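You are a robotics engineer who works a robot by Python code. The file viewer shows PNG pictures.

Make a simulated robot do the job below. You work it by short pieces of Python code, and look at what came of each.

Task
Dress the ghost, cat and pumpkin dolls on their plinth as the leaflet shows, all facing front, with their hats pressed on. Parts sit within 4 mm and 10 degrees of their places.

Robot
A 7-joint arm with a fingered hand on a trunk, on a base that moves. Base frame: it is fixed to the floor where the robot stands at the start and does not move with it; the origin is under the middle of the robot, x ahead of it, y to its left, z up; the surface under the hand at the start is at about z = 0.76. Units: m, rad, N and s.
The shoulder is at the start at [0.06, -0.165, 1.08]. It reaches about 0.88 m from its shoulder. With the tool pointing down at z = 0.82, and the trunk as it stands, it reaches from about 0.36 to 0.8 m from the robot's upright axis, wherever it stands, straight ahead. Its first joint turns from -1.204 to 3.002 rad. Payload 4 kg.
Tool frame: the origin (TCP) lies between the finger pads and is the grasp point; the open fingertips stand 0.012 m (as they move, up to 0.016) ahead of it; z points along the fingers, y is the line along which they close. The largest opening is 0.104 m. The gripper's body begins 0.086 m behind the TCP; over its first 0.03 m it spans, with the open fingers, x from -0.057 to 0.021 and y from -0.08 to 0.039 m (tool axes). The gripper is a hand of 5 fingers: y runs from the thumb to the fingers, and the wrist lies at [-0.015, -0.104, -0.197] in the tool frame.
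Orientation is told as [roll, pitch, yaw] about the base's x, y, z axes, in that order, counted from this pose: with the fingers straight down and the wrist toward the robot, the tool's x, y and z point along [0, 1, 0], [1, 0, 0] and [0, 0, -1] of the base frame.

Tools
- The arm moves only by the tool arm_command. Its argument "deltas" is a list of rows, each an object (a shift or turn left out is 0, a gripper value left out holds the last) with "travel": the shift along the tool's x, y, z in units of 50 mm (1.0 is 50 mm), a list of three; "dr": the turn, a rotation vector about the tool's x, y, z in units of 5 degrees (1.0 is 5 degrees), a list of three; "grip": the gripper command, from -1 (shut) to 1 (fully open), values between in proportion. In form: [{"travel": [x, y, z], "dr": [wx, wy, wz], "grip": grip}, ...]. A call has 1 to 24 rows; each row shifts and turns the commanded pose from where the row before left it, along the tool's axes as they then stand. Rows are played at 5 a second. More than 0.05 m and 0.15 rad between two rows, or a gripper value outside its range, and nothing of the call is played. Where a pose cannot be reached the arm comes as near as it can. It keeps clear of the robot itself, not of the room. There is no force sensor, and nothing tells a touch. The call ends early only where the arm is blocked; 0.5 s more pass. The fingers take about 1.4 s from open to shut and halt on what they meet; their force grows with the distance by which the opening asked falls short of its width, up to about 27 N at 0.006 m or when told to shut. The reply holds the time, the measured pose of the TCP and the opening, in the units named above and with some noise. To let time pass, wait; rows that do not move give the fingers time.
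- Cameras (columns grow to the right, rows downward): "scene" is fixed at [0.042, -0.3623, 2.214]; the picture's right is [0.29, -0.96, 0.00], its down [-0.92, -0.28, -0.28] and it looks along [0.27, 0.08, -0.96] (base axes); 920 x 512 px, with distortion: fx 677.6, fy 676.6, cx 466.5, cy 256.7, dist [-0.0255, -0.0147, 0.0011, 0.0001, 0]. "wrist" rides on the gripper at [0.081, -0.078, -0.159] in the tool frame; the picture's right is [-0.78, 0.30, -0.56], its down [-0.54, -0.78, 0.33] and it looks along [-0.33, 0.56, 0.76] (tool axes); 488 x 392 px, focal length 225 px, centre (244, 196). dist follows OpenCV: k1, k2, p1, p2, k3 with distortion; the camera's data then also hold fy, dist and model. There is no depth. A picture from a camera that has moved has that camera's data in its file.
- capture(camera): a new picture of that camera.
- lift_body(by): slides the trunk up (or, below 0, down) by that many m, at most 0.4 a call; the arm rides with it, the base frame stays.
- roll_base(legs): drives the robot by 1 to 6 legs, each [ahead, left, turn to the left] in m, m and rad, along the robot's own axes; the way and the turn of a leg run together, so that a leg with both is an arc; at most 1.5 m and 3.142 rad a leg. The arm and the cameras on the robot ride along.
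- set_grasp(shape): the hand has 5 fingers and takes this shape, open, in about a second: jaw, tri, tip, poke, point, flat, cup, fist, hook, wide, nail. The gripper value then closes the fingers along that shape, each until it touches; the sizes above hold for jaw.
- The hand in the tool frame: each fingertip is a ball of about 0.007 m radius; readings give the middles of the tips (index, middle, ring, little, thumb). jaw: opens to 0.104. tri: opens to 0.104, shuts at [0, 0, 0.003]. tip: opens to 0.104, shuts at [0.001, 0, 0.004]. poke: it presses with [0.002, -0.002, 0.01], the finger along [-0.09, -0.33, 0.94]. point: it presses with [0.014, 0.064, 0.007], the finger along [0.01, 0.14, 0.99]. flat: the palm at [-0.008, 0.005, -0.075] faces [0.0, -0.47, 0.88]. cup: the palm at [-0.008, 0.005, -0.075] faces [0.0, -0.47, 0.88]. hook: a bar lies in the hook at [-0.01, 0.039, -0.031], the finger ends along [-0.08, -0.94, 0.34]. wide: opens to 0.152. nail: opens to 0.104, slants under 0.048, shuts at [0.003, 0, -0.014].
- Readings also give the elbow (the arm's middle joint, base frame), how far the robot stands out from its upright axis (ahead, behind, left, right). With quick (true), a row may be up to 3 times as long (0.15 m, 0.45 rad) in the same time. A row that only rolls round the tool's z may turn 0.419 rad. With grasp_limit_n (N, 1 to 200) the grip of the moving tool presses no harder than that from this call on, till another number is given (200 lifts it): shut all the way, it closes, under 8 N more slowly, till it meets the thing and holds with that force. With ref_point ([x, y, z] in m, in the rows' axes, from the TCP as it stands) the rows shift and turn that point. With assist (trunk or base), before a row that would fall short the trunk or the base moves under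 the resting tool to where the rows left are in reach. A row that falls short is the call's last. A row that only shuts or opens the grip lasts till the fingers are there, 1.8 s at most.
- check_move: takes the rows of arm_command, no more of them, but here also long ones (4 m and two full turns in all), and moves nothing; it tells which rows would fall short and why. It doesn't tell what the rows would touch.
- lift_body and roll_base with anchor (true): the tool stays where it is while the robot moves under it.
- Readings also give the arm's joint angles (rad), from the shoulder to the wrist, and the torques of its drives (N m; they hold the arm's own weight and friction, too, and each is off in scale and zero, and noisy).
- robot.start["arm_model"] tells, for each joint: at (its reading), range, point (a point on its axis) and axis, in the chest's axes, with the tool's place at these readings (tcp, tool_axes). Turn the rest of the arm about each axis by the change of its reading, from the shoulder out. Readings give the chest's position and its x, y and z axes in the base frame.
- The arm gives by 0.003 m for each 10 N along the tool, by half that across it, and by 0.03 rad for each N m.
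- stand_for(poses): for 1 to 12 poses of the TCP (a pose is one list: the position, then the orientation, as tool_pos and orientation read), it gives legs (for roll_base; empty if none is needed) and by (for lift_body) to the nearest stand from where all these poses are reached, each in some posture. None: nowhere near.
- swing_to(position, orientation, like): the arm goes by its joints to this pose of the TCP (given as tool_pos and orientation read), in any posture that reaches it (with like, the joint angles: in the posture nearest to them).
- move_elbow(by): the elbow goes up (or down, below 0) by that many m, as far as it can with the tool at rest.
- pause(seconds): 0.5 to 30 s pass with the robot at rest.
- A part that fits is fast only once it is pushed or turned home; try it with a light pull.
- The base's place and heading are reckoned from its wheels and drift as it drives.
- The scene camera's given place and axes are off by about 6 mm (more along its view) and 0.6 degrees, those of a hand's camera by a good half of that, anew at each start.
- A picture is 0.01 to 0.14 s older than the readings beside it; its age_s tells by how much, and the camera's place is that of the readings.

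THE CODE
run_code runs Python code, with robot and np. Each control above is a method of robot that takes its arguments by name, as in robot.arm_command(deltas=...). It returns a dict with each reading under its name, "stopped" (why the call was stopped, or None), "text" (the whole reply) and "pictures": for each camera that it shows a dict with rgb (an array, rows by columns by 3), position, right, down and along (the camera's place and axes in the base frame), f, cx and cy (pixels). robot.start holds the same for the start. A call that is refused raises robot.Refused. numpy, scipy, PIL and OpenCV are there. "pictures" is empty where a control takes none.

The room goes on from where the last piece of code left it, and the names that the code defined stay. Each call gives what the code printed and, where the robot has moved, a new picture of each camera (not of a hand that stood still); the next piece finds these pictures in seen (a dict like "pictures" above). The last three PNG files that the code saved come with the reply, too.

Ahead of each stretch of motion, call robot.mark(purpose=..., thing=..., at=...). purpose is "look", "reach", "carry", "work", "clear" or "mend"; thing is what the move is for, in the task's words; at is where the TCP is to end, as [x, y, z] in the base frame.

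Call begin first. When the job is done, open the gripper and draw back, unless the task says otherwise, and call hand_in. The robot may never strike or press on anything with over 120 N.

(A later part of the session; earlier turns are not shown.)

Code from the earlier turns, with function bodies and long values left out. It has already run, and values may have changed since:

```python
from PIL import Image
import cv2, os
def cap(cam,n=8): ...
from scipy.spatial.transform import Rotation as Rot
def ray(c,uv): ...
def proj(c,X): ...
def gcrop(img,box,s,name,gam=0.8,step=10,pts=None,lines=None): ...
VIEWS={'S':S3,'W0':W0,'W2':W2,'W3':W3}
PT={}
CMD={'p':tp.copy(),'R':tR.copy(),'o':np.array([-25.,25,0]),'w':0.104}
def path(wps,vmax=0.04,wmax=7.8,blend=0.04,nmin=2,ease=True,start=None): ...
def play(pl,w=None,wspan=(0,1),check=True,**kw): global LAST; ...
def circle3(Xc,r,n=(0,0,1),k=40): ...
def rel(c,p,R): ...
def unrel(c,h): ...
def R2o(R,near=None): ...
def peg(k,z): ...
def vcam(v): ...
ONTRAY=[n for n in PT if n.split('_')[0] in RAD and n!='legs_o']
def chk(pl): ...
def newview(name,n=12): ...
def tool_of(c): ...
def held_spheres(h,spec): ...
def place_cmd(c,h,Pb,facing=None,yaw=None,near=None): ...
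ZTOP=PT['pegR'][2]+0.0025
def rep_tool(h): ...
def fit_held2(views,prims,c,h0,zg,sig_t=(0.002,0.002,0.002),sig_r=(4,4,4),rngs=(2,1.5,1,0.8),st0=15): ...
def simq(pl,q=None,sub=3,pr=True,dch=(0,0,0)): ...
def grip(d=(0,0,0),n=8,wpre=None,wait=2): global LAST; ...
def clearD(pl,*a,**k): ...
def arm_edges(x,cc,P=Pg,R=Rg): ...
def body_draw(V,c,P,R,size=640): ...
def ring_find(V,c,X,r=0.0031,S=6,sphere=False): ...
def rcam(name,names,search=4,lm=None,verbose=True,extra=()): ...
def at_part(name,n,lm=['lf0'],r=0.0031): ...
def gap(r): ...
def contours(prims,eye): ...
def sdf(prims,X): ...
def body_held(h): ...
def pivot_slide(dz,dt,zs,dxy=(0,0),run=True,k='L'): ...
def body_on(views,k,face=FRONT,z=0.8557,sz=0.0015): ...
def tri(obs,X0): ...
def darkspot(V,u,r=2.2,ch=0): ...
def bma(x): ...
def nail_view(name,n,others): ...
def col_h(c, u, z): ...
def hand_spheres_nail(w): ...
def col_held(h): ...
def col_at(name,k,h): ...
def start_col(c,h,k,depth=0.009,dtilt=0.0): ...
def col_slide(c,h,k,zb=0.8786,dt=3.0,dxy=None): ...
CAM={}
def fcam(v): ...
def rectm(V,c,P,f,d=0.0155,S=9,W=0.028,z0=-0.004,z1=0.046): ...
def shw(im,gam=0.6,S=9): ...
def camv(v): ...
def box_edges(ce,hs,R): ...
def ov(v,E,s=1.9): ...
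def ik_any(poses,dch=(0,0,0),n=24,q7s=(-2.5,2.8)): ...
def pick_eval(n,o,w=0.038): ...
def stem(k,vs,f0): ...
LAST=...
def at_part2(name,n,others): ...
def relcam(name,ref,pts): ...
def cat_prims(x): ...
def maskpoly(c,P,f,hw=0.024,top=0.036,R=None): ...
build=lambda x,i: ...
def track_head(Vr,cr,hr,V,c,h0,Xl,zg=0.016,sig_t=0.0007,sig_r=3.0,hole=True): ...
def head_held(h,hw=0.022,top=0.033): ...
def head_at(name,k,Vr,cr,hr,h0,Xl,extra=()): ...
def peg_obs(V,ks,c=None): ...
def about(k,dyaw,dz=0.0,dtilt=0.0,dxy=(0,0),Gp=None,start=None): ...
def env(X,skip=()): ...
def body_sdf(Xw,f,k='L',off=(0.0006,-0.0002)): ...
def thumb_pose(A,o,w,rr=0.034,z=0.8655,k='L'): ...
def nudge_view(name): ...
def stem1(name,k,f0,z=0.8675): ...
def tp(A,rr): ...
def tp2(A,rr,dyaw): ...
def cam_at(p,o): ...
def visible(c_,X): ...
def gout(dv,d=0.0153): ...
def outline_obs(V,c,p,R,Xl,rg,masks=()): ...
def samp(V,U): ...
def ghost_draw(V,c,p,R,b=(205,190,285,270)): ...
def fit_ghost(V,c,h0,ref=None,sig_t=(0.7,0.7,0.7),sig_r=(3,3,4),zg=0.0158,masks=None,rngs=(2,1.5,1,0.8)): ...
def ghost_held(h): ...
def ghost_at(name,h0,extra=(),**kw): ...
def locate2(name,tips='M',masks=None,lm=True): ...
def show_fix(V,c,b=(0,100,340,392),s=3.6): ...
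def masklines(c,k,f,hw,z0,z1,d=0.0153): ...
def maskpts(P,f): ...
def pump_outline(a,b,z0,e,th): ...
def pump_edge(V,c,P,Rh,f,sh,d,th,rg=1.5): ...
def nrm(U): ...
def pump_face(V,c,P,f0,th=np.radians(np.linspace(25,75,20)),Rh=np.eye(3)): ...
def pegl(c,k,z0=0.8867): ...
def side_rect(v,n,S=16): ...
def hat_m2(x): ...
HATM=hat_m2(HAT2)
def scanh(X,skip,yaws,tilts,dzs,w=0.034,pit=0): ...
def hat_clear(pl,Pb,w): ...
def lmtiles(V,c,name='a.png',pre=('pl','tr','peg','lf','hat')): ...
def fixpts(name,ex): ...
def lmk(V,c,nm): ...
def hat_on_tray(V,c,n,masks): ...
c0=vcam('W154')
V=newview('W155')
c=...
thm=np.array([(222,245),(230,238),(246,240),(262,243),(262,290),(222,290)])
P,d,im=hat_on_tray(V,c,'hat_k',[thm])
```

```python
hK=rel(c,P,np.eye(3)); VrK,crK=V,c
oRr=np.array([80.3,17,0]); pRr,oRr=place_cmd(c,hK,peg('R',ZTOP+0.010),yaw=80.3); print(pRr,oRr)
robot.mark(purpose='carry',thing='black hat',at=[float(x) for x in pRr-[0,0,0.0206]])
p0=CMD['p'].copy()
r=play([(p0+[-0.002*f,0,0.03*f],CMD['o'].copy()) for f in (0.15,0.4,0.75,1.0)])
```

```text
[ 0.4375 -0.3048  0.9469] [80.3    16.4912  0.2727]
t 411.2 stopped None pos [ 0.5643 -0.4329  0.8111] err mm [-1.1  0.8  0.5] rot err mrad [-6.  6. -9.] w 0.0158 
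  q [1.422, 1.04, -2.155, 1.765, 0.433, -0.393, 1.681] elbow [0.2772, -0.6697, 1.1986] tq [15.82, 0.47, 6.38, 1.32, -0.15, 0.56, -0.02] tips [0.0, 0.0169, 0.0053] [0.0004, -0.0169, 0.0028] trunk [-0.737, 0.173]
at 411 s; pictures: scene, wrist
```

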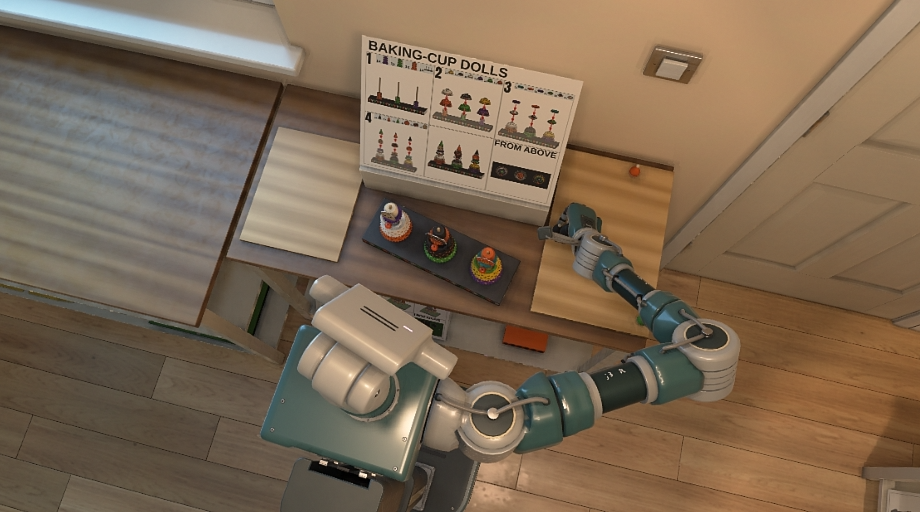

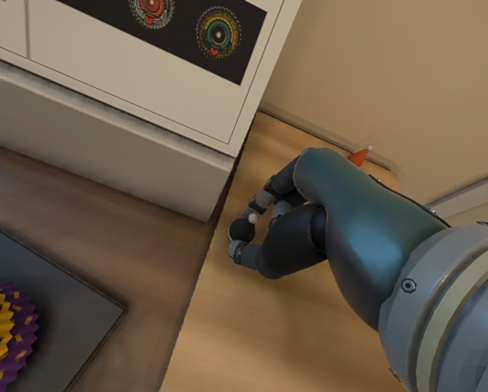

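```python
V=newview('W156'); c=vcam('W156')
h1,im=fit_held2([(V,c,[thm])],HATM,c,hK,0.007,sig_t=(0.0008,0.0008,0.0008),sig_r=(4,4,0.01))
rep_tool(h1); print(LAST['fingertips'],gap(LAST))
Image.fromarray(np.hstack([im,gcrop(V['rgbf'],(210,195,290,275),8,None,gam=0.6)])).save('a.png')
```

```text
held shift mm [ 1.09 -0.65 -1.27] rot deg [-1.18 -1.08  0.  ] sd [0.49 0.16 0.91] [0.27 0.38 0.01] res 0.2
  axis [-0.0169  0.0159  0.9997] facing 0.4 bottom [ 0.5641 -0.4313  0.7988]
axis point nearest the pinch [0.3 0.3 0.1] at height 8.2 axis in tool [ 0.3033 -0.0235 -0.9526] side axis in tool [ 0.9527 -0.0129  0.3037]
[[0.0, 0.0169, 0.0053], [-0.0084, -0.0033, -0.0541], [-0.0254, -0.0058, -0.0618], [-0.0369, -0.0075, -0.0661], [0.0004, -0.0169, 0.0028]] 0.0198
at 411 s; pictures: a.png
```

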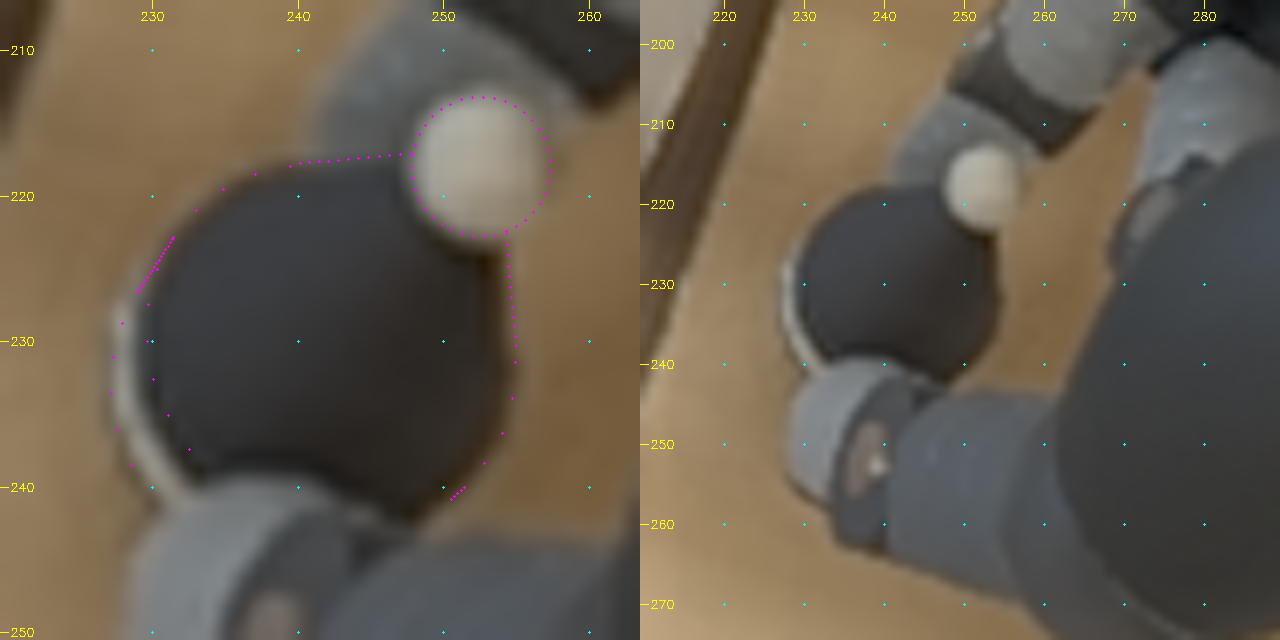

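```python
def mixh(a,b,f=0.5):
    R=Rot.from_matrix([a[1],b[1]]).mean([1-f,f]).as_matrix(); return a[0]*(1-f)+b[0]*f,R
hK1=mixh(hK,h1,0.55); rep_tool(hK1)
def hat_held(h): return held_spheres(h,[((0.008*np.cos(a),0.008*np.sin(a),0.004),0.004) for a in np.arange(0,6.2,0.785)]+[((0,0,0.004),0.004),((0,0,0.016),0.009),((0,0,0.0378),0.004)])
pRr,oRr=place_cmd(c,hK1,peg('R',ZTOP+0.010),yaw=80.3); pRr=pRr+[0.001,-0.0007,0.0015]; print(pRr,oRr)
p0=CMD['p'].copy()
plc=path([((0.52,-0.425,0.89),(18,17,0)),(pRr+[0.012,-0.035,0.014],(68,17,0)),(pRr+[0,0,0.008],oRr),(pRr,oRr)],vmax=0.036,blend=0.03)
for p,o in plc: print(p.round(3),o.round(1))
clearD(plc,0.02,skip=('hat_k',),held=hat_held(hK1),thr=0.03); chk(plc+[(pRr-[0,0,0.025],oRr)]); q=simq(plc)
```

```text
axis point nearest the pinch [ 0.6 -0.2  0.2] at height 7.7 axis in tool [ 0.2946 -0.015  -0.9555] side axis in tool [ 0.9555 -0.013   0.2948]
[ 0.4381 -0.306   0.9491] [80.3    17.1337  0.8972]
[ 0.557 -0.432  0.826] [ 3.5 17.   0. ]
[ 0.539 -0.429  0.857] [10.5 17.   0. ]
[ 0.522 -0.423  0.884] [18.1 17.   0. ]
[ 0.509 -0.412  0.901] [25.8 17.   0. ]
[ 0.498 -0.399  0.913] [33.6 17.   0. ]
[ 0.487 -0.386  0.924] [41.4 17.   0. ]
[ 0.477 -0.373  0.935] [49.1 17.   0. ]
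[ 0.466 -0.36   0.947] [56.9 17.   0. ]
[ 0.455 -0.346  0.956] [64.6 17.   0.1]
[ 0.446 -0.328  0.961] [72.4 17.1  0.3]
[ 0.44  -0.311  0.957] [78.6 17.1  0.8]
[ 0.438 -0.306  0.949] [80.3 17.1  0.9]
clearance mm: [(10, 'pegR', 'held', 48), (16, 'maskR', 'held', 48), (19, 'box', 'index', 7), (21, 'leaflet', 'index', 6), (22, 'dollR', 'held', 48), (29, 'table', 'held', 0)]
13 rows: every row is in reach
[ 1.51  1.06 -2.23  1.79  0.49 -0.32  1.6 ] 0.0
[ 1.75  1.06 -2.47  1.86  0.6  -0.23  1.48] 0.0
[ 1.9   1.08 -2.57  1.92  1.06 -0.17  0.95] 0.1
[ 1.88  1.14 -2.46  1.94  1.58 -0.26  0.32] 0.1
[ 1.82  1.17 -2.35  1.95  1.8  -0.36 -0.  ] 0.0
[ 1.79  1.17 -2.26  1.96  1.93 -0.45 -0.21] 0.0
[ 1.77  1.16 -2.2   1.96  2.03 -0.54 -0.36] 0.0
[ 1.76  1.14 -2.16  1.96  2.09 -0.63 -0.48] 0.0
[ 1.76  1.1  -2.12  1.96  2.15 -0.7  -0.58] 0.0
[ 1.74  1.04 -2.08  1.95  2.19 -0.76 -0.66] 0.0
[ 1.72  0.97 -2.06  1.94  2.2  -0.8  -0.71] 0.0
[ 1.7   0.94 -2.06  1.92  2.2  -0.8  -0.74] 0.0
at 411 s; pictures: scene, wrist
```

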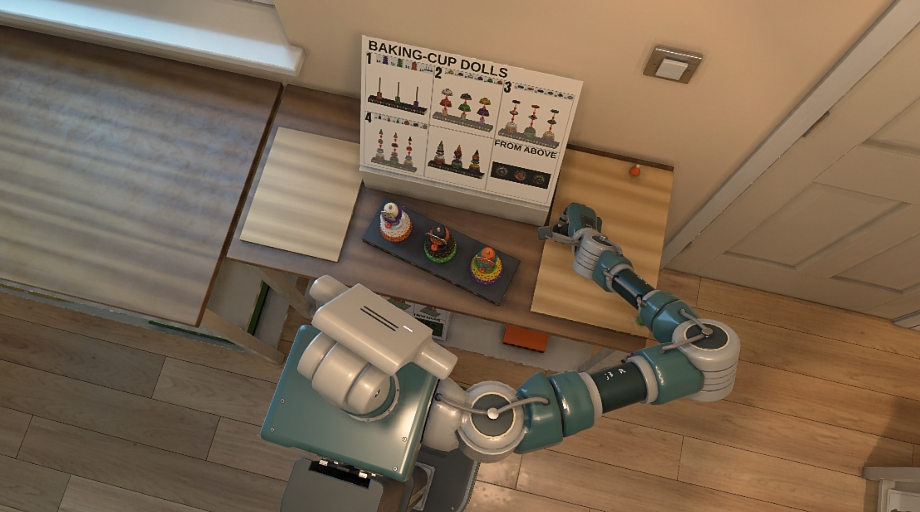

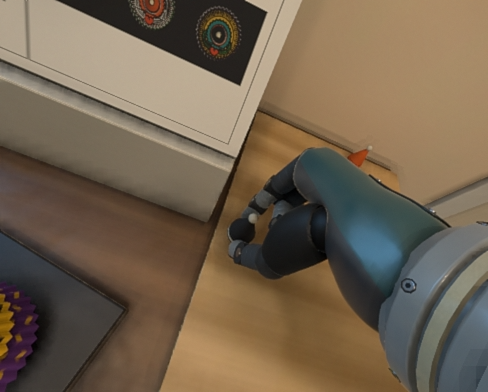

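```python
best=None
for w1 in [((0.55,-0.43,0.90),(0,17,0)),((0.55,-0.43,0.90),(2,8,0)),((0.545,-0.42,0.91),(5,5,0)),((0.55,-0.43,0.92),(0,10,0)),((0.53,-0.41,0.92),(0,12,0))]:
    pl_=path([w1,(pRr+[0.014,-0.035,0.014],(68,15,0)),(pRr+[0,0,0.008],oRr),(pRr,oRr)],vmax=0.036,blend=0.03)
    q=simq(pl_,pr=False); dq=np.abs(np.diff(np.vstack([LAST['joint angles'],q]),axis=0)).max()
    print(w1,len(pl_),'q6max',q[:,5].max().round(2),'q3min',q[:,2].min().round(2),'dq',dq.round(2),q[-1].round(2),clearD(pl_,0.02,skip=('hat_k',),held=hat_held(hK1),thr=0.025,quiet=True))
```

```text
((0.55, -0.43, 0.9), (0, 17, 0)) 14 q6max -0.25 q3min -2.57 dq 0.46 [ 1.72  0.94 -2.1   1.92  2.23 -0.78 -0.75] [(10, 'pegR', 'held', 56), (16, 'maskR', 'held', 56), (22, 'box', 'itip', 9), (22, 'dollR', 'held', 56), (22, 'leaflet', 'itip', 7)]
((0.55, -0.43, 0.9), (2, 8, 0)) 14 q6max -0.3 q3min -2.57 dq 0.44 [ 1.73  0.93 -2.11  1.92  2.24 -0.78 -0.76] [(10, 'pegR', 'held', 56), (16, 'maskR', 'held', 56), (21, 'leaflet', 'itip', 7), (22, 'box', 'itip', 9), (22, 'dollR', 'held', 56)]
((0.545, -0.42, 0.91), (5, 5, 0)) 14 q6max -0.3 q3min -2.57 dq 0.41 [ 1.74  0.93 -2.12  1.92  2.24 -0.77 -0.76] [(10, 'pegR', 'held', 56), (16, 'maskR', 'held', 56), (17, 'box', 'itip', 8), (17, 'leaflet', 'itip', 7), (22, 'dollR', 'held', 56)]
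((0.55, -0.43, 0.92), (0, 10, 0)) 15 q6max -0.33 q3min -2.53 dq 0.37 [ 1.73  0.93 -2.1   1.92  2.23 -0.78 -0.76] [(10, 'pegR', 'held', 60), (16, 'maskR', 'held', 60), (22, 'dollR', 'held', 60), (22, 'leaflet', 'itip', 7), (23, 'box', 'itip', 8)]
((0.53, -0.41, 0.92), (0, 12, 0)) 15 q6max -0.35 q3min -2.5 dq 0.38 [ 1.72  0.94 -2.09  1.92  2.22 -0.79 -0.75] [(10, 'pegR', 'held', 60), (15, 'box', 'itip', 8), (16, 'maskR', 'held', 60), (17, 'leaflet', 'index', 7), (22, 'dollR', 'held', 60)]
at 411 s; pictures: none, as the robot has not moved
```

```python
plc=path([((0.542,-0.425,0.915),(2,12,0)),(pRr+[0.014,-0.035,0.014],(68,16,0)),(pRr+[0,0,0.008],oRr),(pRr,oRr)],vmax=0.036,blend=0.035)
clearD(plc,0.02,skip=('hat_k',),held=hat_held(hK1),thr=0.025)
r=play(plc); ONTRAY.remove('hat_k')
```

```text
clearance mm: [(10, 'pegR', 'held', 56), (16, 'maskR', 'held', 56), (20, 'box', 'itip', 8), (20, 'leaflet', 'itip', 7), (22, 'dollR', 'held', 56)]
t 414.5 stopped None pos [ 0.4383 -0.3036  0.9492] err mm [0.2 2.4 0.1] rot err mrad [ -6.   7. -11.] w 0.0158 
  q [1.616, 0.953, -1.965, 1.929, 2.126, -0.829, -0.663] elbow [0.3073, -0.6522, 1.245] tq [16.95, -0.22, 7.15, 1.55, 0.65, 0.65, 0.07] tips [0.0, 0.0169, 0.0053] [0.0004, -0.0169, 0.0028] trunk [-0.737, 0.173]
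at 414 s; pictures: scene, wrist
```

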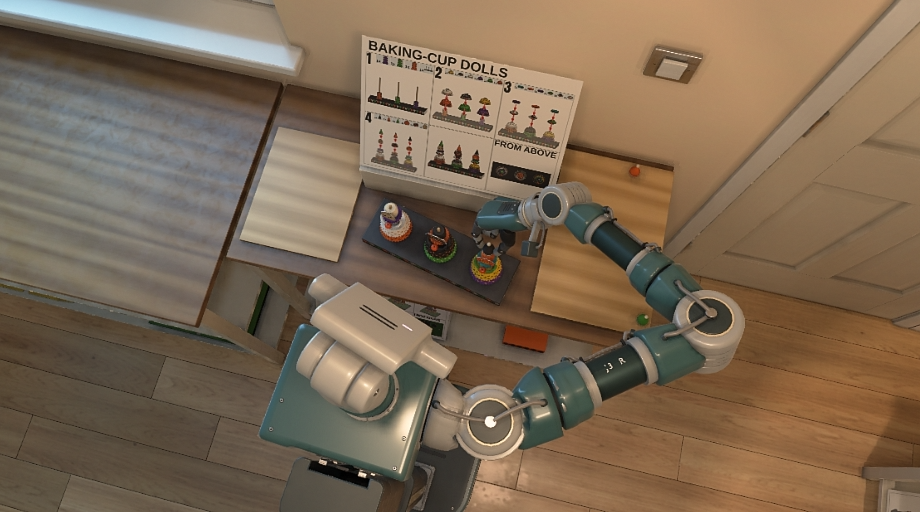

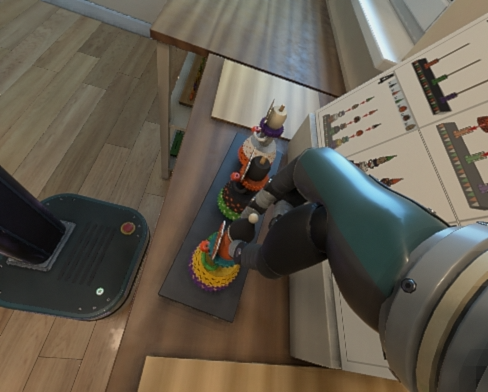

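```python
V=newview('W157'); Image.fromarray(cv2.resize(V['rgb'],None,fx=2,fy=2,interpolation=cv2.INTER_CUBIC)).save('a.png')
c=locate3('W157',tips='LM')
h2,im=fit_held2([(V,c,[thm])],HATM,c,hK1,0.0077,sig_t=(0.0005,0.0005,0.0005),sig_r=(4,4,0.01)); rep_tool(h2)
p_,R_=unrel(c,h2); print('entry minus peg top',((p_-peg('R',ZTOP))*1e3).round(2))
def headl(c,k): return [proj(c,circle3(peg(k,0.8867),0.0199,[0,0,1],k=49)),proj(c,circle3(peg(k,0.916),0.01045,[0,0,1],k=49)),proj(c,circle3(peg(k,0.9241),0.003,[0,0,1],k=25)),proj(c,circle3(peg(k,0.90996),0.0138,[0,0,1],k=49))]
Image.fromarray(np.hstack([im,gcrop(V['rgbf'],(195,200,275,280),8,None,gam=0.6,lines=headl(c,'R'),step=0)])).save('b.png')
```

```text
edge pts 115 pts 19 [[-0.0, -0.4], [1.4, -2.7], [-0.0, 0.0], [-0.0, 0.0], [-0.1, 0.1], [0.1, -0.0], [-0.1, -0.0], [0.1, -0.1], [0.0, -0.1], [0.2, -0.0], [-0.1, 0.0], [-0.1, 0.0], [-0.0, -0.1], [-0.1, -0.1], [-0.0, -0.0], [0.3, -0.0], [-0.1, 0.1], [-0.1, 0.1], [-0.1, -0.1]] corr [ 0.7 -0.9 -0.5  0.2 -0.7 -0.3] tool-cmd [ 0.1  0.1 -1.7]
held shift mm [-0.12  0.03  0.07] rot deg [-0.26  0.47  0.  ] sd [0.13 0.24 0.42] [0.36 0.25 0.01] res 0.18
  axis [0.0173 0.0121 0.9998] facing 80.8 bottom [ 0.4363 -0.3057  0.9364]
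axis point nearest the pinch [ 0.7 -0.2  0.2] at height 7.6 axis in tool [ 0.2877 -0.009  -0.9577] side axis in tool [ 0.9576 -0.0131  0.2878]
entry minus peg top [ 0.78 -0.72  9.86]
at 414 s; pictures: a.png, b.png
```

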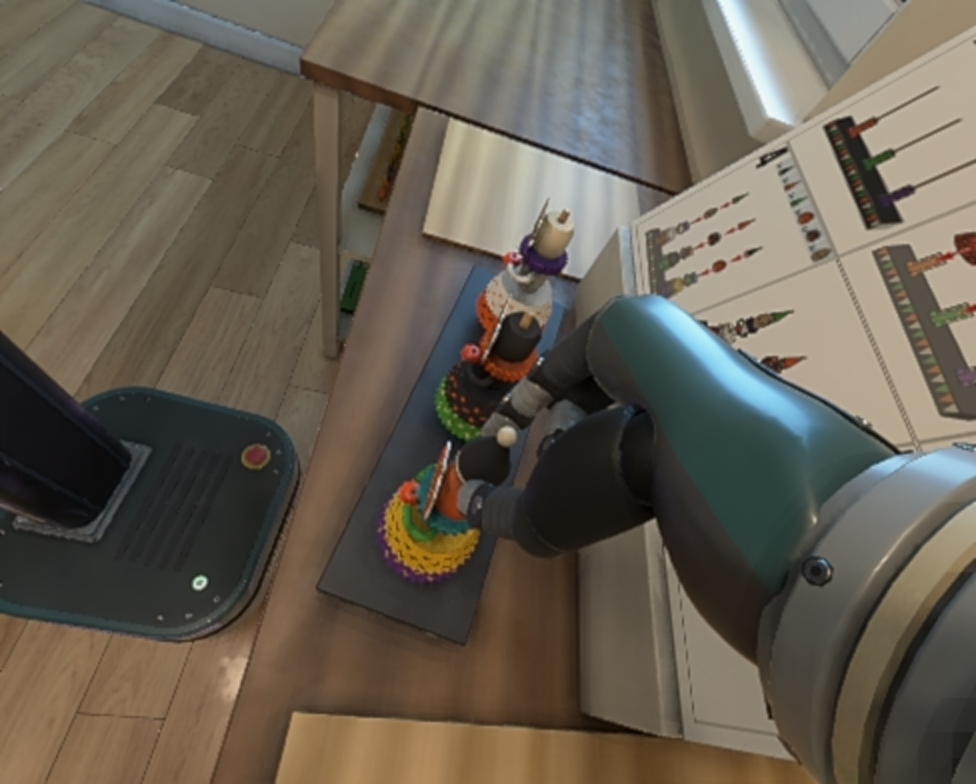

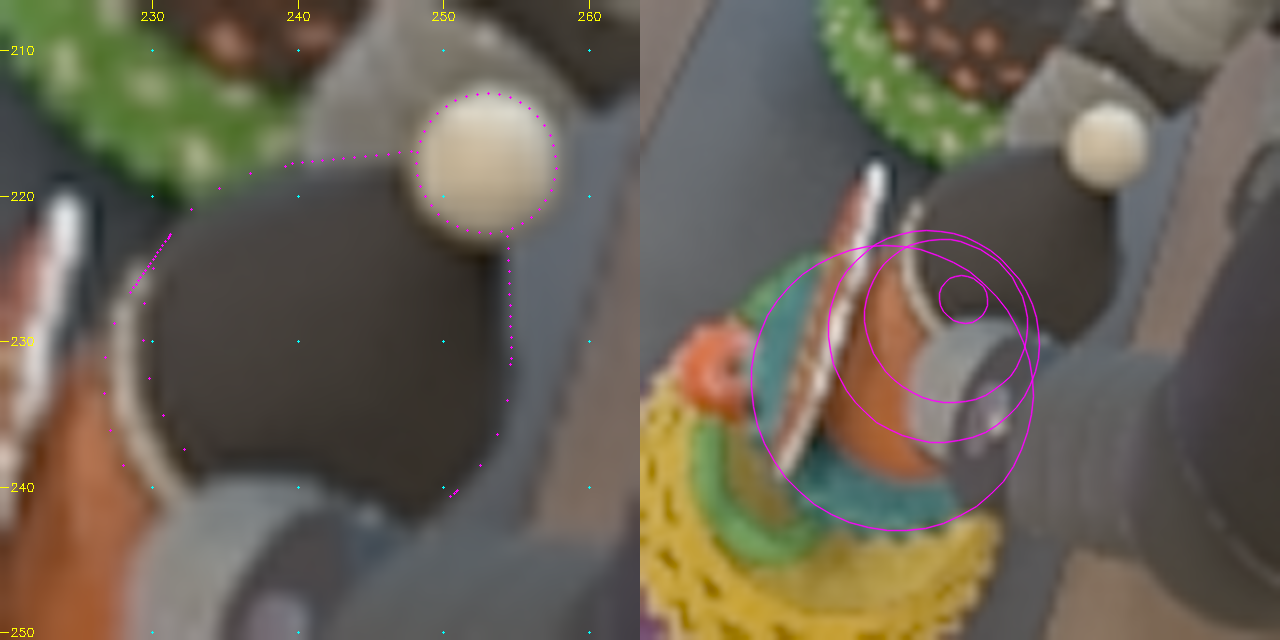

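```python
def hat_target(c,h,k,z,dxy=(0,0),f=0.5):
    p,R=unrel(c,h); g=p+R@[0,0,0.0076]; ax=np.cross(R[:,2],[0,0,1]); Rw=Rot.from_rotvec(ax*f).as_matrix()
    # pinch point and entry share the rest of the lean
    mid=p+R@[0,0,0.003]; tgt=peg(k,z+0.003)+[dxy[0],dxy[1],0]
    return tgt+Rw@(CMD['p']-mid),R2o(Rw@CMD['R'],CMD['o'][0])
pa,oa=hat_target(c,h2,'R',ZTOP,dxy=(0.0002,-0.0001)); print((pa-CMD['p'])*1e3,oa-CMD['o'])
hK2=h2
r=play([(pa+[0,0,z_],oa) for z_ in (0.006,0.003,0.0005,-0.002,-0.0045)])
```

```text
[-0.7188  0.5216 -9.8429] [ 0.1289 -0.4304 -0.443 ]
t 415.9 stopped None pos [ 0.4383 -0.3028  0.9343] err mm [ 0.9  2.7 -0.5] rot err mrad [-6.  4. -9.] w 0.0145 
  q [1.581, 0.948, -1.967, 1.922, 2.105, -0.801, -0.682] elbow [0.3066, -0.6508, 1.2381] tq [16.19, -0.91, 6.94, 1.84, 0.74, 0.68, 0.02] tips [0.0, 0.0169, 0.0053] [-0.0008, -0.017, 0.0041] trunk [-0.737, 0.173]
at 416 s; pictures: scene, wrist
```

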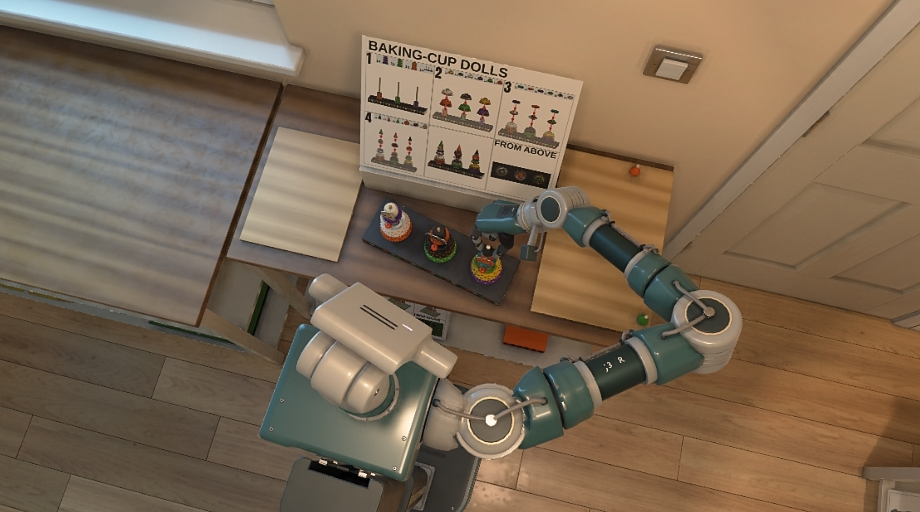

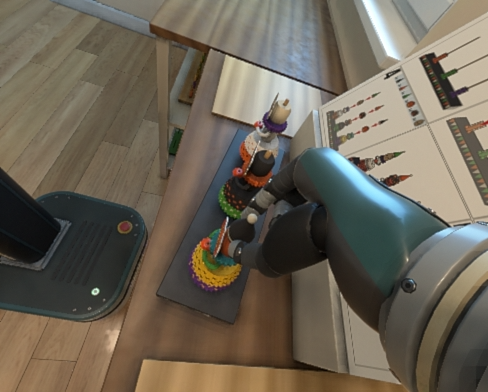

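```python
def hat_at(name,k,h0,tips,masks=None,st=0.0007,show=True):
    V=newview(name); c=locate3(name,tips=tips)
    h,im=fit_held2([(V,c,masks or [thm])],HATM,c,h0,0.0076,sig_t=(st,st,st),sig_r=(5,5,0.01)); rep_tool(h)
    p_,R_=unrel(c,h); print('entry minus peg top',((p_-peg(k,ZTOP))*1e3).round(2),'above head',round((p_[2]-0.916)*1e3,2),'pompom px',ring_find(V,c,p_+R_[:,2]*0.0378,0.0039,2.5,True).round(2))
    if show: Image.fromarray(np.hstack([im,gcrop(V['rgbf'],(205,195,285,275),8,None,gam=0.6,step=0)])).save('b.png')
    return V,c,h
print('before',ring_find(VIEWS['W157'],CAM['W157'],unrel(CAM['W157'],hK2)[0]+unrel(CAM['W157'],hK2)[1][:,2]*0.0378,0.0039,2.5,True))
V,c,h3=hat_at('W158','R',hK2,'L')
```

```text
before [252.8205 217.7545]
edge pts 107 pts 16 [[-0.2, -0.7], [0.2, -0.1], [-0.2, 0.2], [0.0, 0.1], [0.0, -0.0], [0.1, -0.0], [-0.0, -0.1], [-0.0, 0.2], [-0.1, 0.0], [-0.2, 0.0], [0.0, -0.0], [-0.0, -0.2], [-0.1, -0.1], [0.6, -0.0], [-0.0, -0.0], [-0.1, -0.1]] corr [ 0.  -2.2 -1.6 -0.4 -0.9  0.3] tool-cmd [ 0.3  0.5 -1.8]
held shift mm [ 0.09 -0.89 -0.13] rot deg [-0.73 -1.96  0.  ] sd [0.18 0.37 0.61] [0.47 0.27 0.01] res 0.23
  axis [-0.0304  0.0187  0.9994] facing 80.9 bottom [ 0.4363 -0.3056  0.9219]
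axis point nearest the pinch [ 0.5 -1.   0.2] at height 7.7 axis in tool [ 0.3219 -0.0024 -0.9468] side axis in tool [ 0.9467 -0.0127  0.3219]
entry minus peg top [ 0.76 -0.67 -4.68] above head 5.91 pompom px [251.64 218.1 ]
at 416 s; pictures: b.png
```

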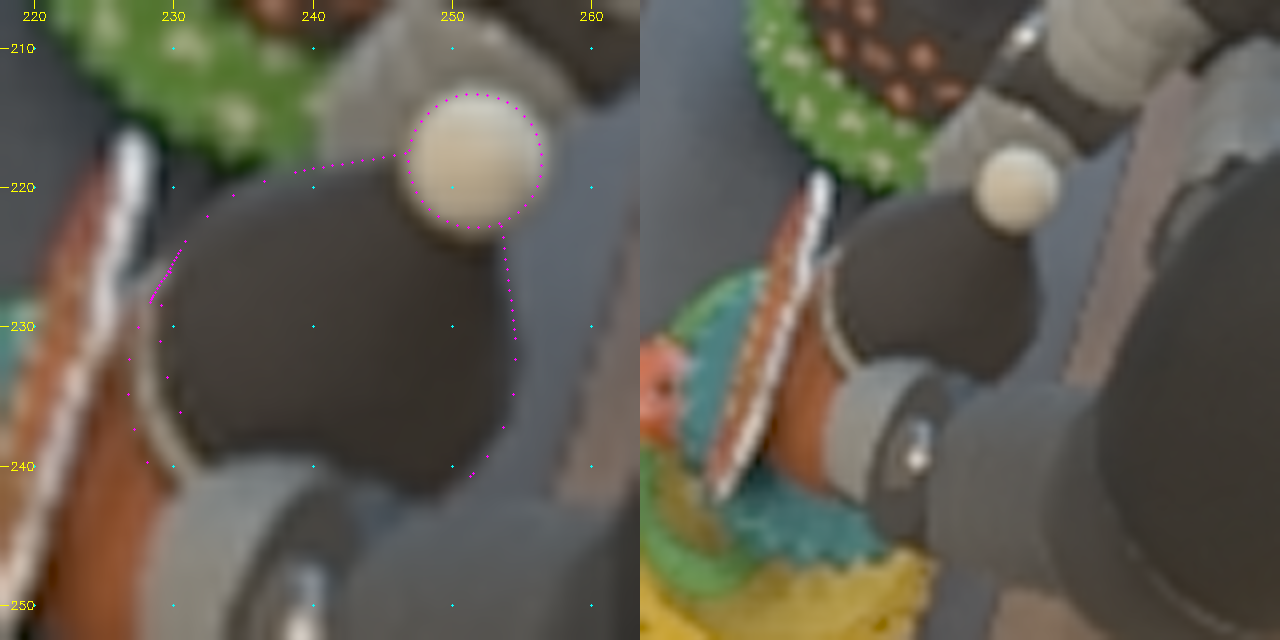

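```python
p0=CMD['p'].copy(); dd=np.array([0.0002,-0.0005,-0.0068])
robot.mark(purpose='work',thing='black hat',at=[float(x) for x in p0+dd])
r=play([(p0+dd*[1,1,f],CMD['o'].copy()) for f in (0.35,0.7,1.0)],grasp_limit_n=10)
```

```text
t 416.9 stopped None pos [ 0.4395 -0.3029  0.9304] err mm [1.9 3.1 2.4] rot err mrad [-5.  4. -9.] w 0.0142 
  q [1.567, 0.948, -1.963, 1.911, 2.107, -0.798, -0.696] elbow [0.3084, -0.6511, 1.233] tq [13.42, -0.73, 4.74, 1.03, 0.12, 0.05, -0.14] tips [0.0005, 0.016, 0.0053] [0.0009, -0.0169, 0.0034] trunk [-0.737, 0.173]
at 417 s; pictures: scene, wrist
```

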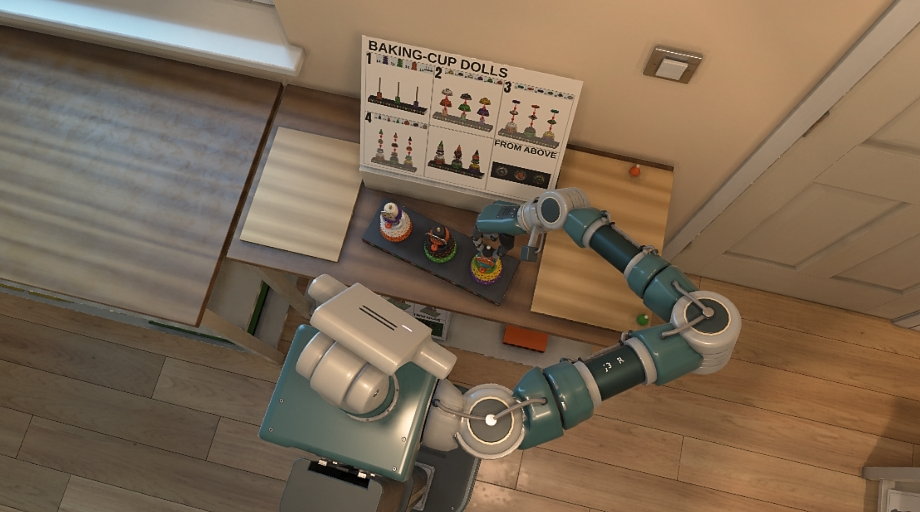

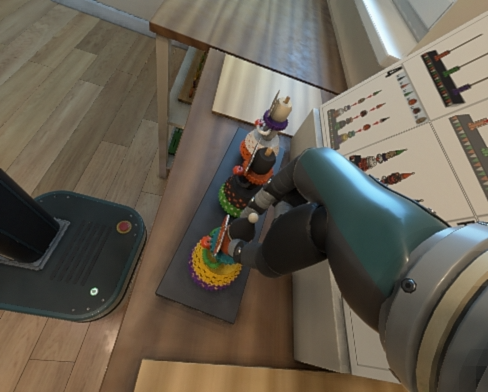

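```python
V,c,h4=hat_at('W159','R',h3,'L')
```

```text
edge pts 113 pts 16 [[0.0, -0.5], [0.4, -0.1], [-0.1, 0.2], [-0.0, 0.1], [0.0, -0.0], [0.1, -0.1], [-0.2, -0.1], [0.1, -0.1], [0.1, 0.1], [-0.1, 0.0], [0.0, -0.1], [-0.0, -0.0], [0.0, -0.1], [-0.0, -0.1], [-0.1, -0.1], [-0.0, -0.0]] corr [-0.8 -1.1 -1.1  0.2  0.2 -0.7] tool-cmd [0.4 0.3 1. ]
held shift mm [-0.62  0.59  1.11] rot deg [0.53 2.16 0.  ] sd [0.31 0.57 1.05] [0.47 0.31 0.01] res 0.28
  axis [0.0058 0.0075 1.    ] facing 81.0 bottom [ 0.4357 -0.3057  0.919 ]
axis point nearest the pinch [ 1.1 -0.6  0.3] at height 6.6 axis in tool [ 0.2851 -0.0051 -0.9585] side axis in tool [ 0.9584 -0.0131  0.2852]
entry minus peg top [ 0.2  -0.73 -7.55] above head 3.04 pompom px [252.8  217.35]
at 417 s; pictures: b.png
```

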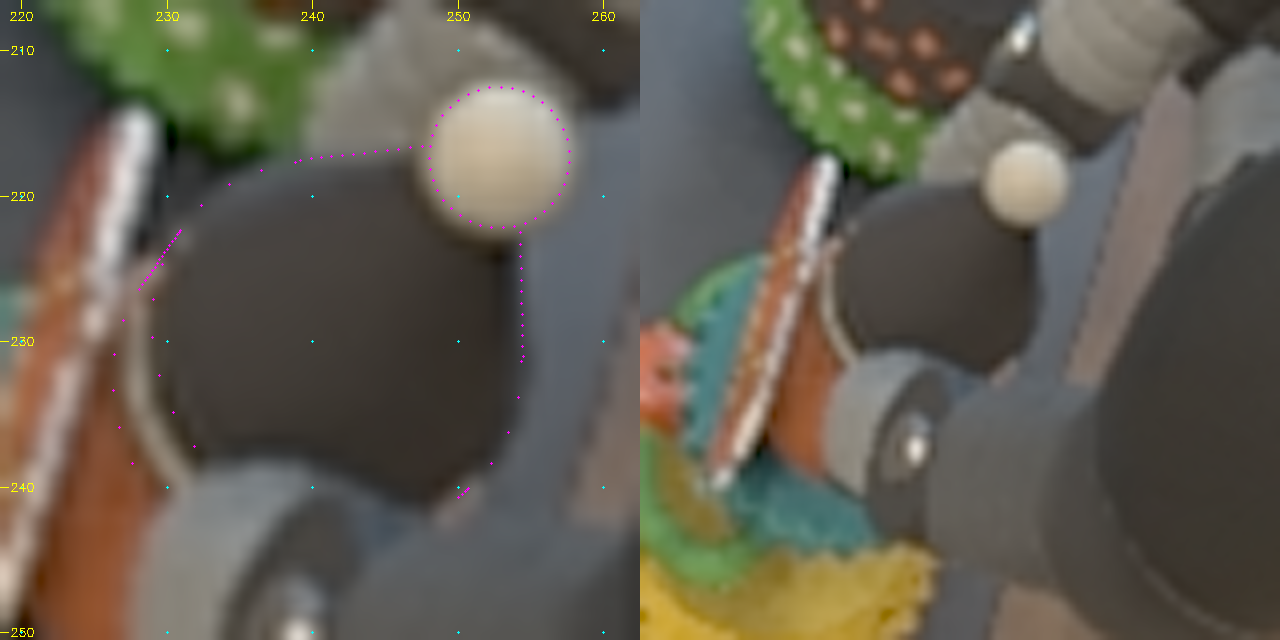

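```python
p0=CMD['p'].copy(); dd=np.array([-0.0005,-0.0002,-0.004])
r=play([(p0+dd*f,CMD['o'].copy()) for f in (0.4,0.8,1.0)],grasp_limit_n=20)
```

```text
t 417.8 stopped None pos [ 0.4403 -0.3036  0.9283] err mm [3.2 2.6 4.3] rot err mrad [ -3.   2. -10.] w 0.0142 
  q [1.562, 0.946, -1.962, 1.908, 2.105, -0.796, -0.7] elbow [0.309, -0.6484, 1.2353] tq [9.82, -1.41, 2.67, 1.46, -0.39, 0.1, -0.21] tips [0.0037, 0.0171, 0.0053] [0.0013, -0.0155, 0.0027] trunk [-0.737, 0.173]
at 418 s; pictures: scene, wrist
```

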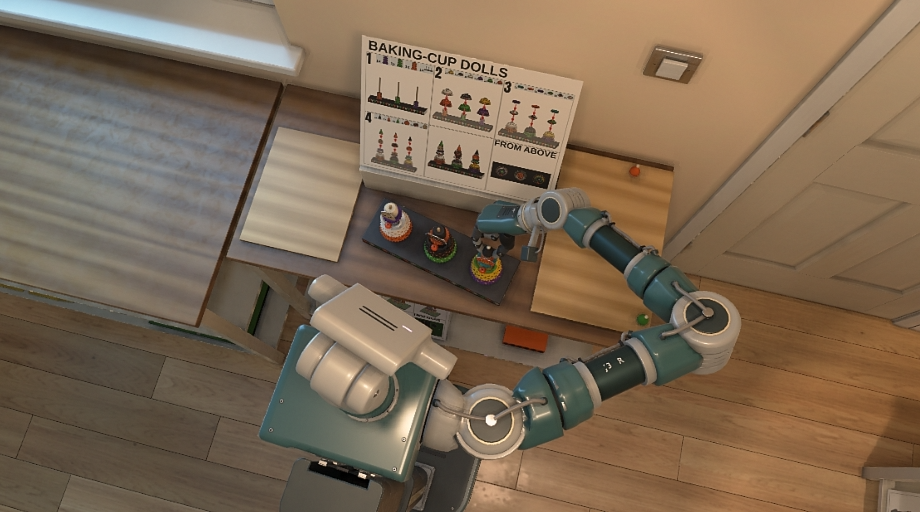

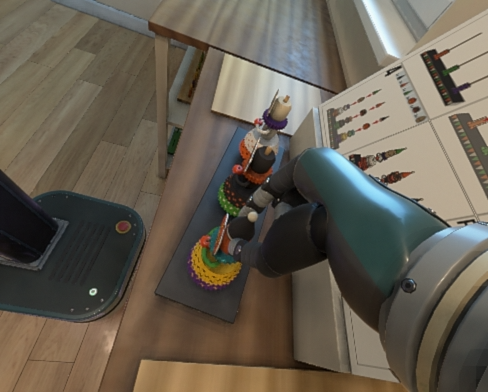

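```python
V,c,h5=hat_at('W160','R',h4,'L')
for nm in ('W157','W158','W159','W160'): print(nm,(tool_of(CAM[nm])[0]*1e3).round(1))
```

```text
edge pts 117 pts 16 [[-0.2, -0.3], [0.2, -0.1], [-0.1, 0.2], [-0.0, 0.1], [0.0, -0.0], [0.2, -0.1], [-0.1, -0.1], [0.1, -0.1], [0.1, 0.1], [-0.1, 0.0], [0.1, -0.1], [-0.1, -0.0], [-0.0, -0.0], [-0.0, -0.1], [0.0, 0.0], [-0.1, -0.1]] corr [ 0.2 -0.6 -0.1 -0.4 -2.1  2.1] tool-cmd [1.8 0.1 3.7]
held shift mm [-2.46 -2.25  6.57] rot deg [ 0.61  0.25 -0.  ] sd [0.24 0.5  1.04] [0.44 0.3  0.01] res 0.28
  axis [ 0.0084 -0.0045  1.    ] facing 80.8 bottom [ 0.4342 -0.3082  0.9242]
axis point nearest the pinch [ 3.2 -3.2  1. ] at height 0.1 axis in tool [ 0.2793 -0.0148 -0.9601] side axis in tool [ 0.9601 -0.0133  0.2795]
entry minus peg top [-1.34 -3.2  -2.37] above head 8.22 pompom px [252.32 216.01]
W157 [ 438.2 -306.   947.4]
W158 [ 437.7 -305.   933. ]
W159 [ 438.  -305.7  929. ]
W160 [ 438.9 -306.1  927.6]
at 418 s; pictures: b.png
```

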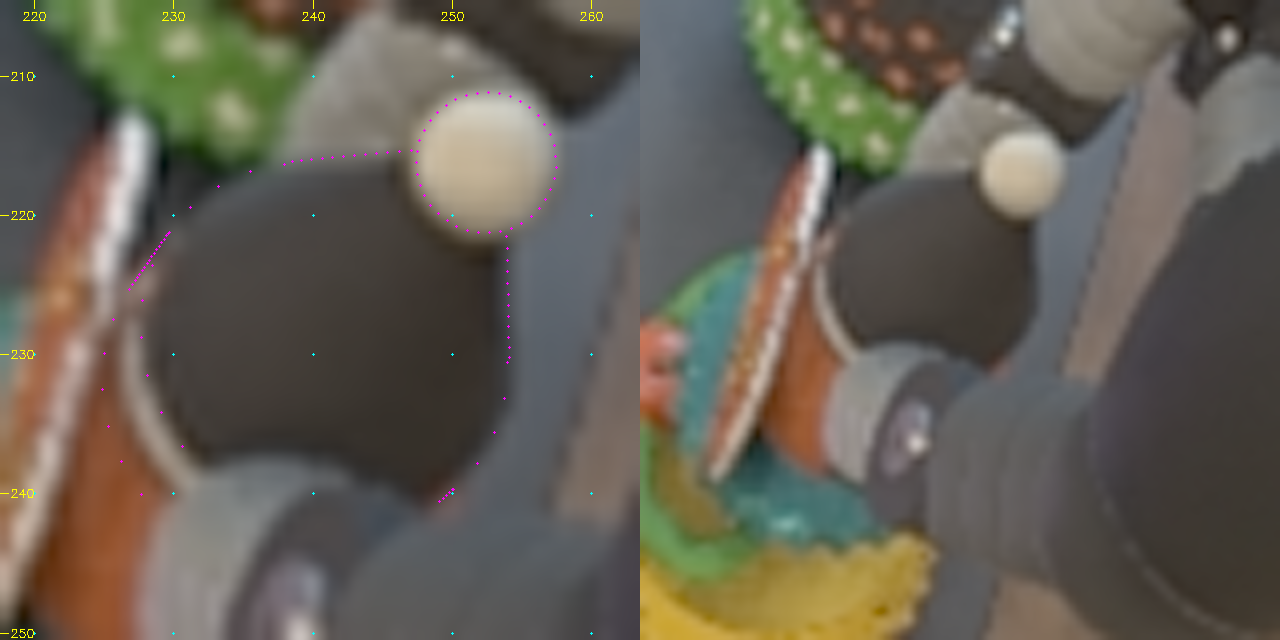

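```python
def ray_axis(c,u,k):
    d=ray(c,np.array([u]))[0]; o=c['position']; P=peg(k,0.93)
    t=((P-o)[:2]@d[:2])/(d[:2]@d[:2]); X=o+t*d; return X[2],np.cross(np.r_[d[:2]/np.linalg.norm(d[:2]),0],np.r_[(X-P)[:2],0])[2]
for nm,u in (('W158',(251.64,218.1)),('W159',(252.8,217.35)),('W160',(252.32,216.01))):
    z,e=ray_axis(CAM[nm],np.array(u),'R'); print(nm,'bottom above head',round((z-0.03786-0.916)*1e3,2),'miss',round(e*1e3,2))
# scene view of the pompom
S=cap('scene',12); gcrop(S['rgbf'],(465,225,515,290),12,'a.png',gam=0.6,step=0)
ims=[]
for nm in ('W158','W159','W160'):
    cc=CAM[nm]; Vv=VIEWS[nm]; P=peg('R',0.916); dv=cc['position']-P; az=np.arctan2(dv[1],dv[0]); S_=16
    A=az+np.radians(np.arange(-120,60,0.4)); Z=np.arange(0.018,-0.012,-1e-3/S_); AA,ZZ=np.meshgrid(A,Z)
    Xw=P+np.stack([0.0117*np.cos(AA),0.0117*np.sin(AA),ZZ],-1); U=proj(cc,Xw.reshape(-1,3)).reshape(*AA.shape,2).astype(np.float32)
    im=cv2.remap(Vv['rgbf'],U[...,0],U[...,1],cv2.INTER_CUBIC); im=(255*(np.clip(im*1.3,0,255)/255)**0.7).astype(np.uint8).copy()
    for z in range(-10,18,2): cv2.putText(im,str(z),(0,int((18-z)*S_)+4),0,0.4,(255,255,0),1); [cv2.circle(im,(x_,int((18-z)*S_)),1,(0,255,255),-1) for x_ in (100,200,300)]
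    ims.append(im)
Image.fromarray(np.hstack(ims)).save('b.png')
```

```text
W158 bottom above head 5.55 miss 0.35
W159 bottom above head 2.67 miss -0.59
W160 bottom above head 2.53 miss -0.58
at 418 s; pictures: a.png, b.png
```

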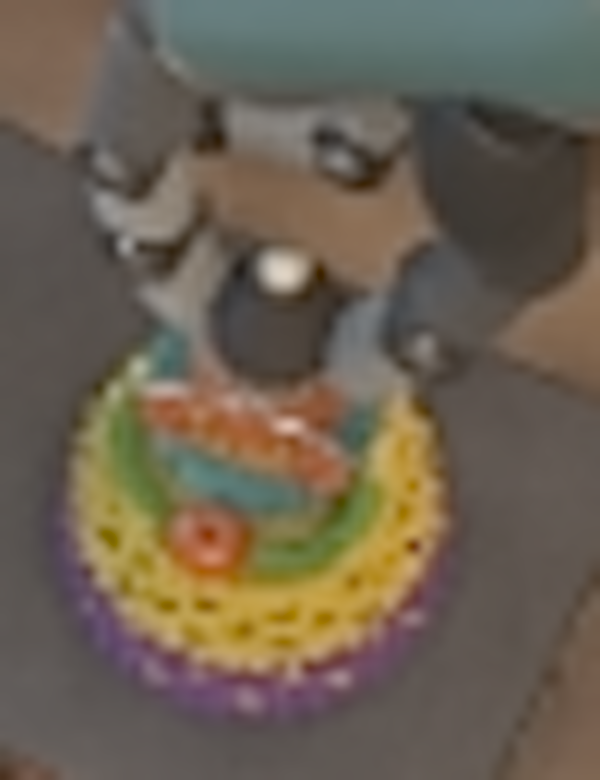

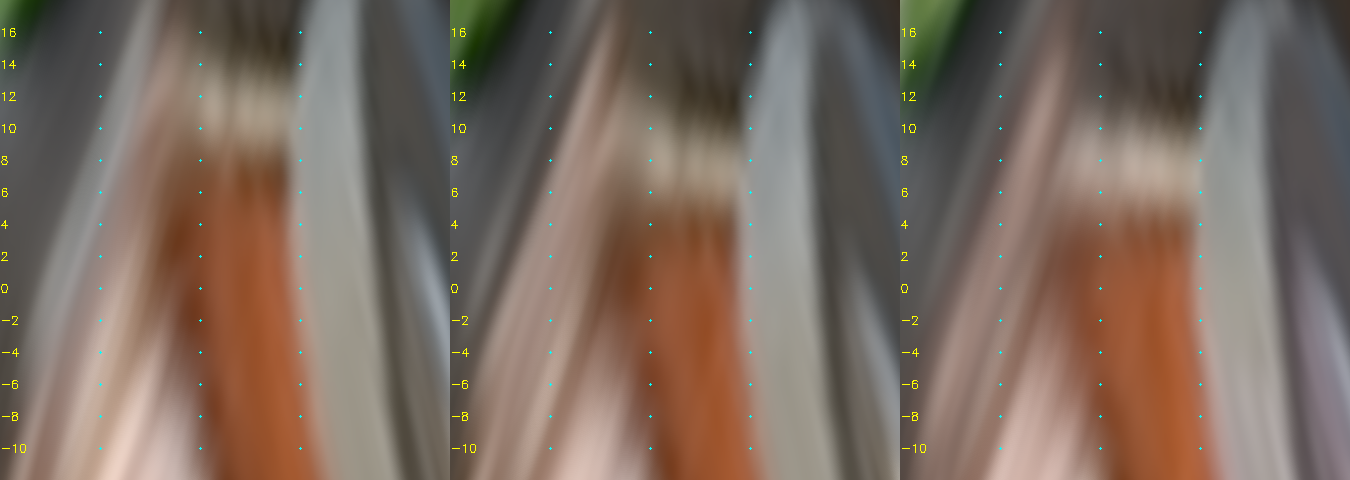

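```python
p0=CMD['p'].copy()
robot.mark(purpose='work',thing='black hat',at=[float(x) for x in p0+[0,0,0.0125]])
r=play([(p0+[0.0002,0.0002,z],CMD['o'].copy()) for z in (0.0035,0.0068)],grasp_limit_n=10)
V1=newview('W161')
p1=CMD['p'].copy()
r=play([(p1+[0,0,z],CMD['o'].copy()) for z in (0.0002,0.0015,0.0035,0.005)],grasp_limit_n=2)
```

```text
t 418.7 stopped None pos [ 0.439  -0.3036  0.9304] err mm [ 1.7  2.4 -0.4] rot err mrad [-8.  4. -7.] w 0.0132 
  q [1.566, 0.948, -1.96, 1.915, 2.101, -0.801, -0.691] elbow [0.3097, -0.6511, 1.2348] tq [15.66, -0.5, 6.8, 1.57, 0.82, 0.34, 0.02] tips [-0.0005, 0.0162, 0.0054] [-0.0005, -0.0172, 0.0027] trunk [-0.737, 0.173]
t 420.0 stopped None pos [ 0.4376 -0.3037  0.9335] err mm [ 0.3  2.3 -2.3] rot err mrad [-5.  4. -8.] w 0.0119 
  q [1.573, 0.953, -1.957, 1.922, 2.1, -0.806, -0.682] elbow [0.3074, -0.6528, 1.2388] tq [17.85, 0.16, 7.86, 2.2, 1.09, 0.21, 0.03] tips [0.0003, 0.0183, 0.0053] [0.0008, -0.0166, 0.0038] trunk [-0.737, 0.173]
at 420 s; pictures: scene, wrist
```

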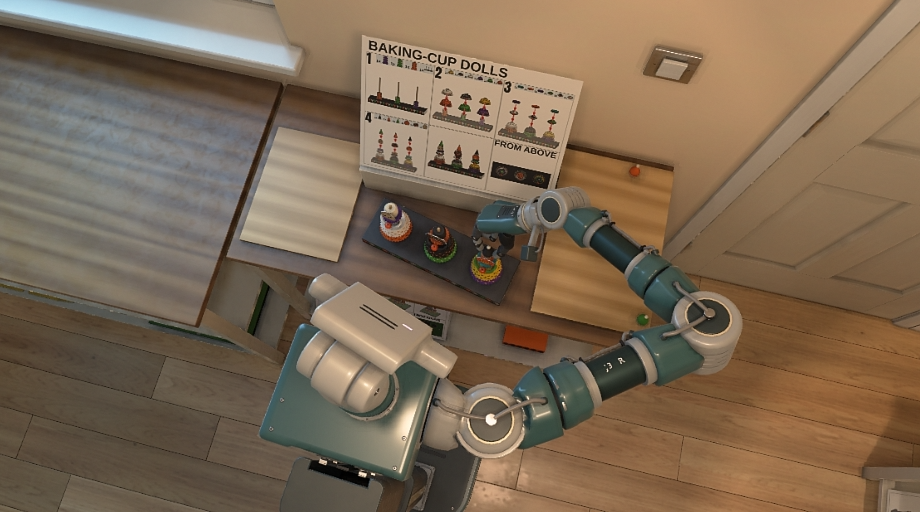

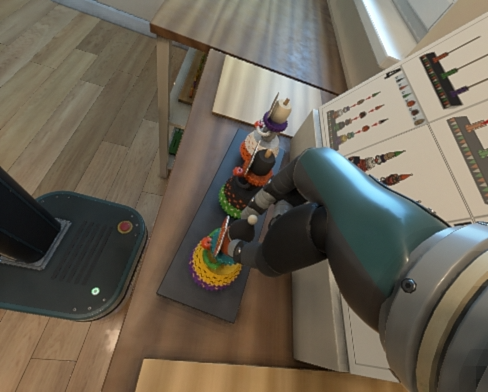

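```python
def hat_z(name,k,tips,u0=None,new=True):
    V=newview(name) if new else VIEWS[name]; c=locate3(name,tips=tips)
    u=ring_find(V,c,peg(k,0.9185+0.03786) if u0 is None else u0,0.0039,3.5,True); z,e=ray_axis(c,u,k)
    print(name,'pompom px',u.round(2),'bottom above head',round((z-0.03786-0.916)*1e3,2),'miss',round(e*1e3,2),'tool',(tool_of(c)[0]*1e3).round(1)); return V,c
hat_z('W161','R','L',new=False); V,c=hat_z('W162','R','L')
Image.fromarray(np.hstack([gcrop(VIEWS[n]['rgbf'],(210,200,275,265),8,None,gam=0.6,step=10) for n in ('W160','W161','W162')])).save('b.png')
```

```text
edge pts 112 pts 16 [[0.0, -1.0], [0.3, -0.1], [-0.1, 0.2], [0.0, 0.1], [0.0, -0.0], [0.2, -0.1], [-0.1, -0.1], [-0.0, -0.1], [0.1, 0.1], [-0.1, 0.0], [0.1, -0.1], [-0.0, -0.0], [-0.0, -0.1], [-0.1, -0.1], [-0.0, -0.0], [-0.1, -0.1]] corr [ 0.2 -0.9  0.4  0.2 -0.2 -0.1] tool-cmd [ 0.7  0.4 -6.7]
W161 pompom px [252.78 217.8 ] bottom above head 2.4 miss -0.76 tool [ 438.  -305.6  929.1]
edge pts 118 pts 17 [[-0.2, -0.5], [0.1, -0.0], [-0.1, 0.1], [-0.1, 0.1], [-0.1, -0.0], [0.1, -0.1], [-0.0, -0.1], [0.1, -0.1], [0.1, -0.0], [-0.1, 0.0], [0.1, -0.1], [-0.1, -0.0], [-0.0, -0.1], [-0.1, -0.1], [0.2, 0.1], [-0.0, -0.0], [-0.1, -0.1]] corr [-0.4 -1.1 -0.5 -1.8 -2.6 -0.1] tool-cmd [-0.3  0.  -3.1]
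W162 pompom px [251.97 219.17] bottom above head 2.35 miss -0.27 tool [ 437.  -306.   932.7]
at 420 s; pictures: b.png
```

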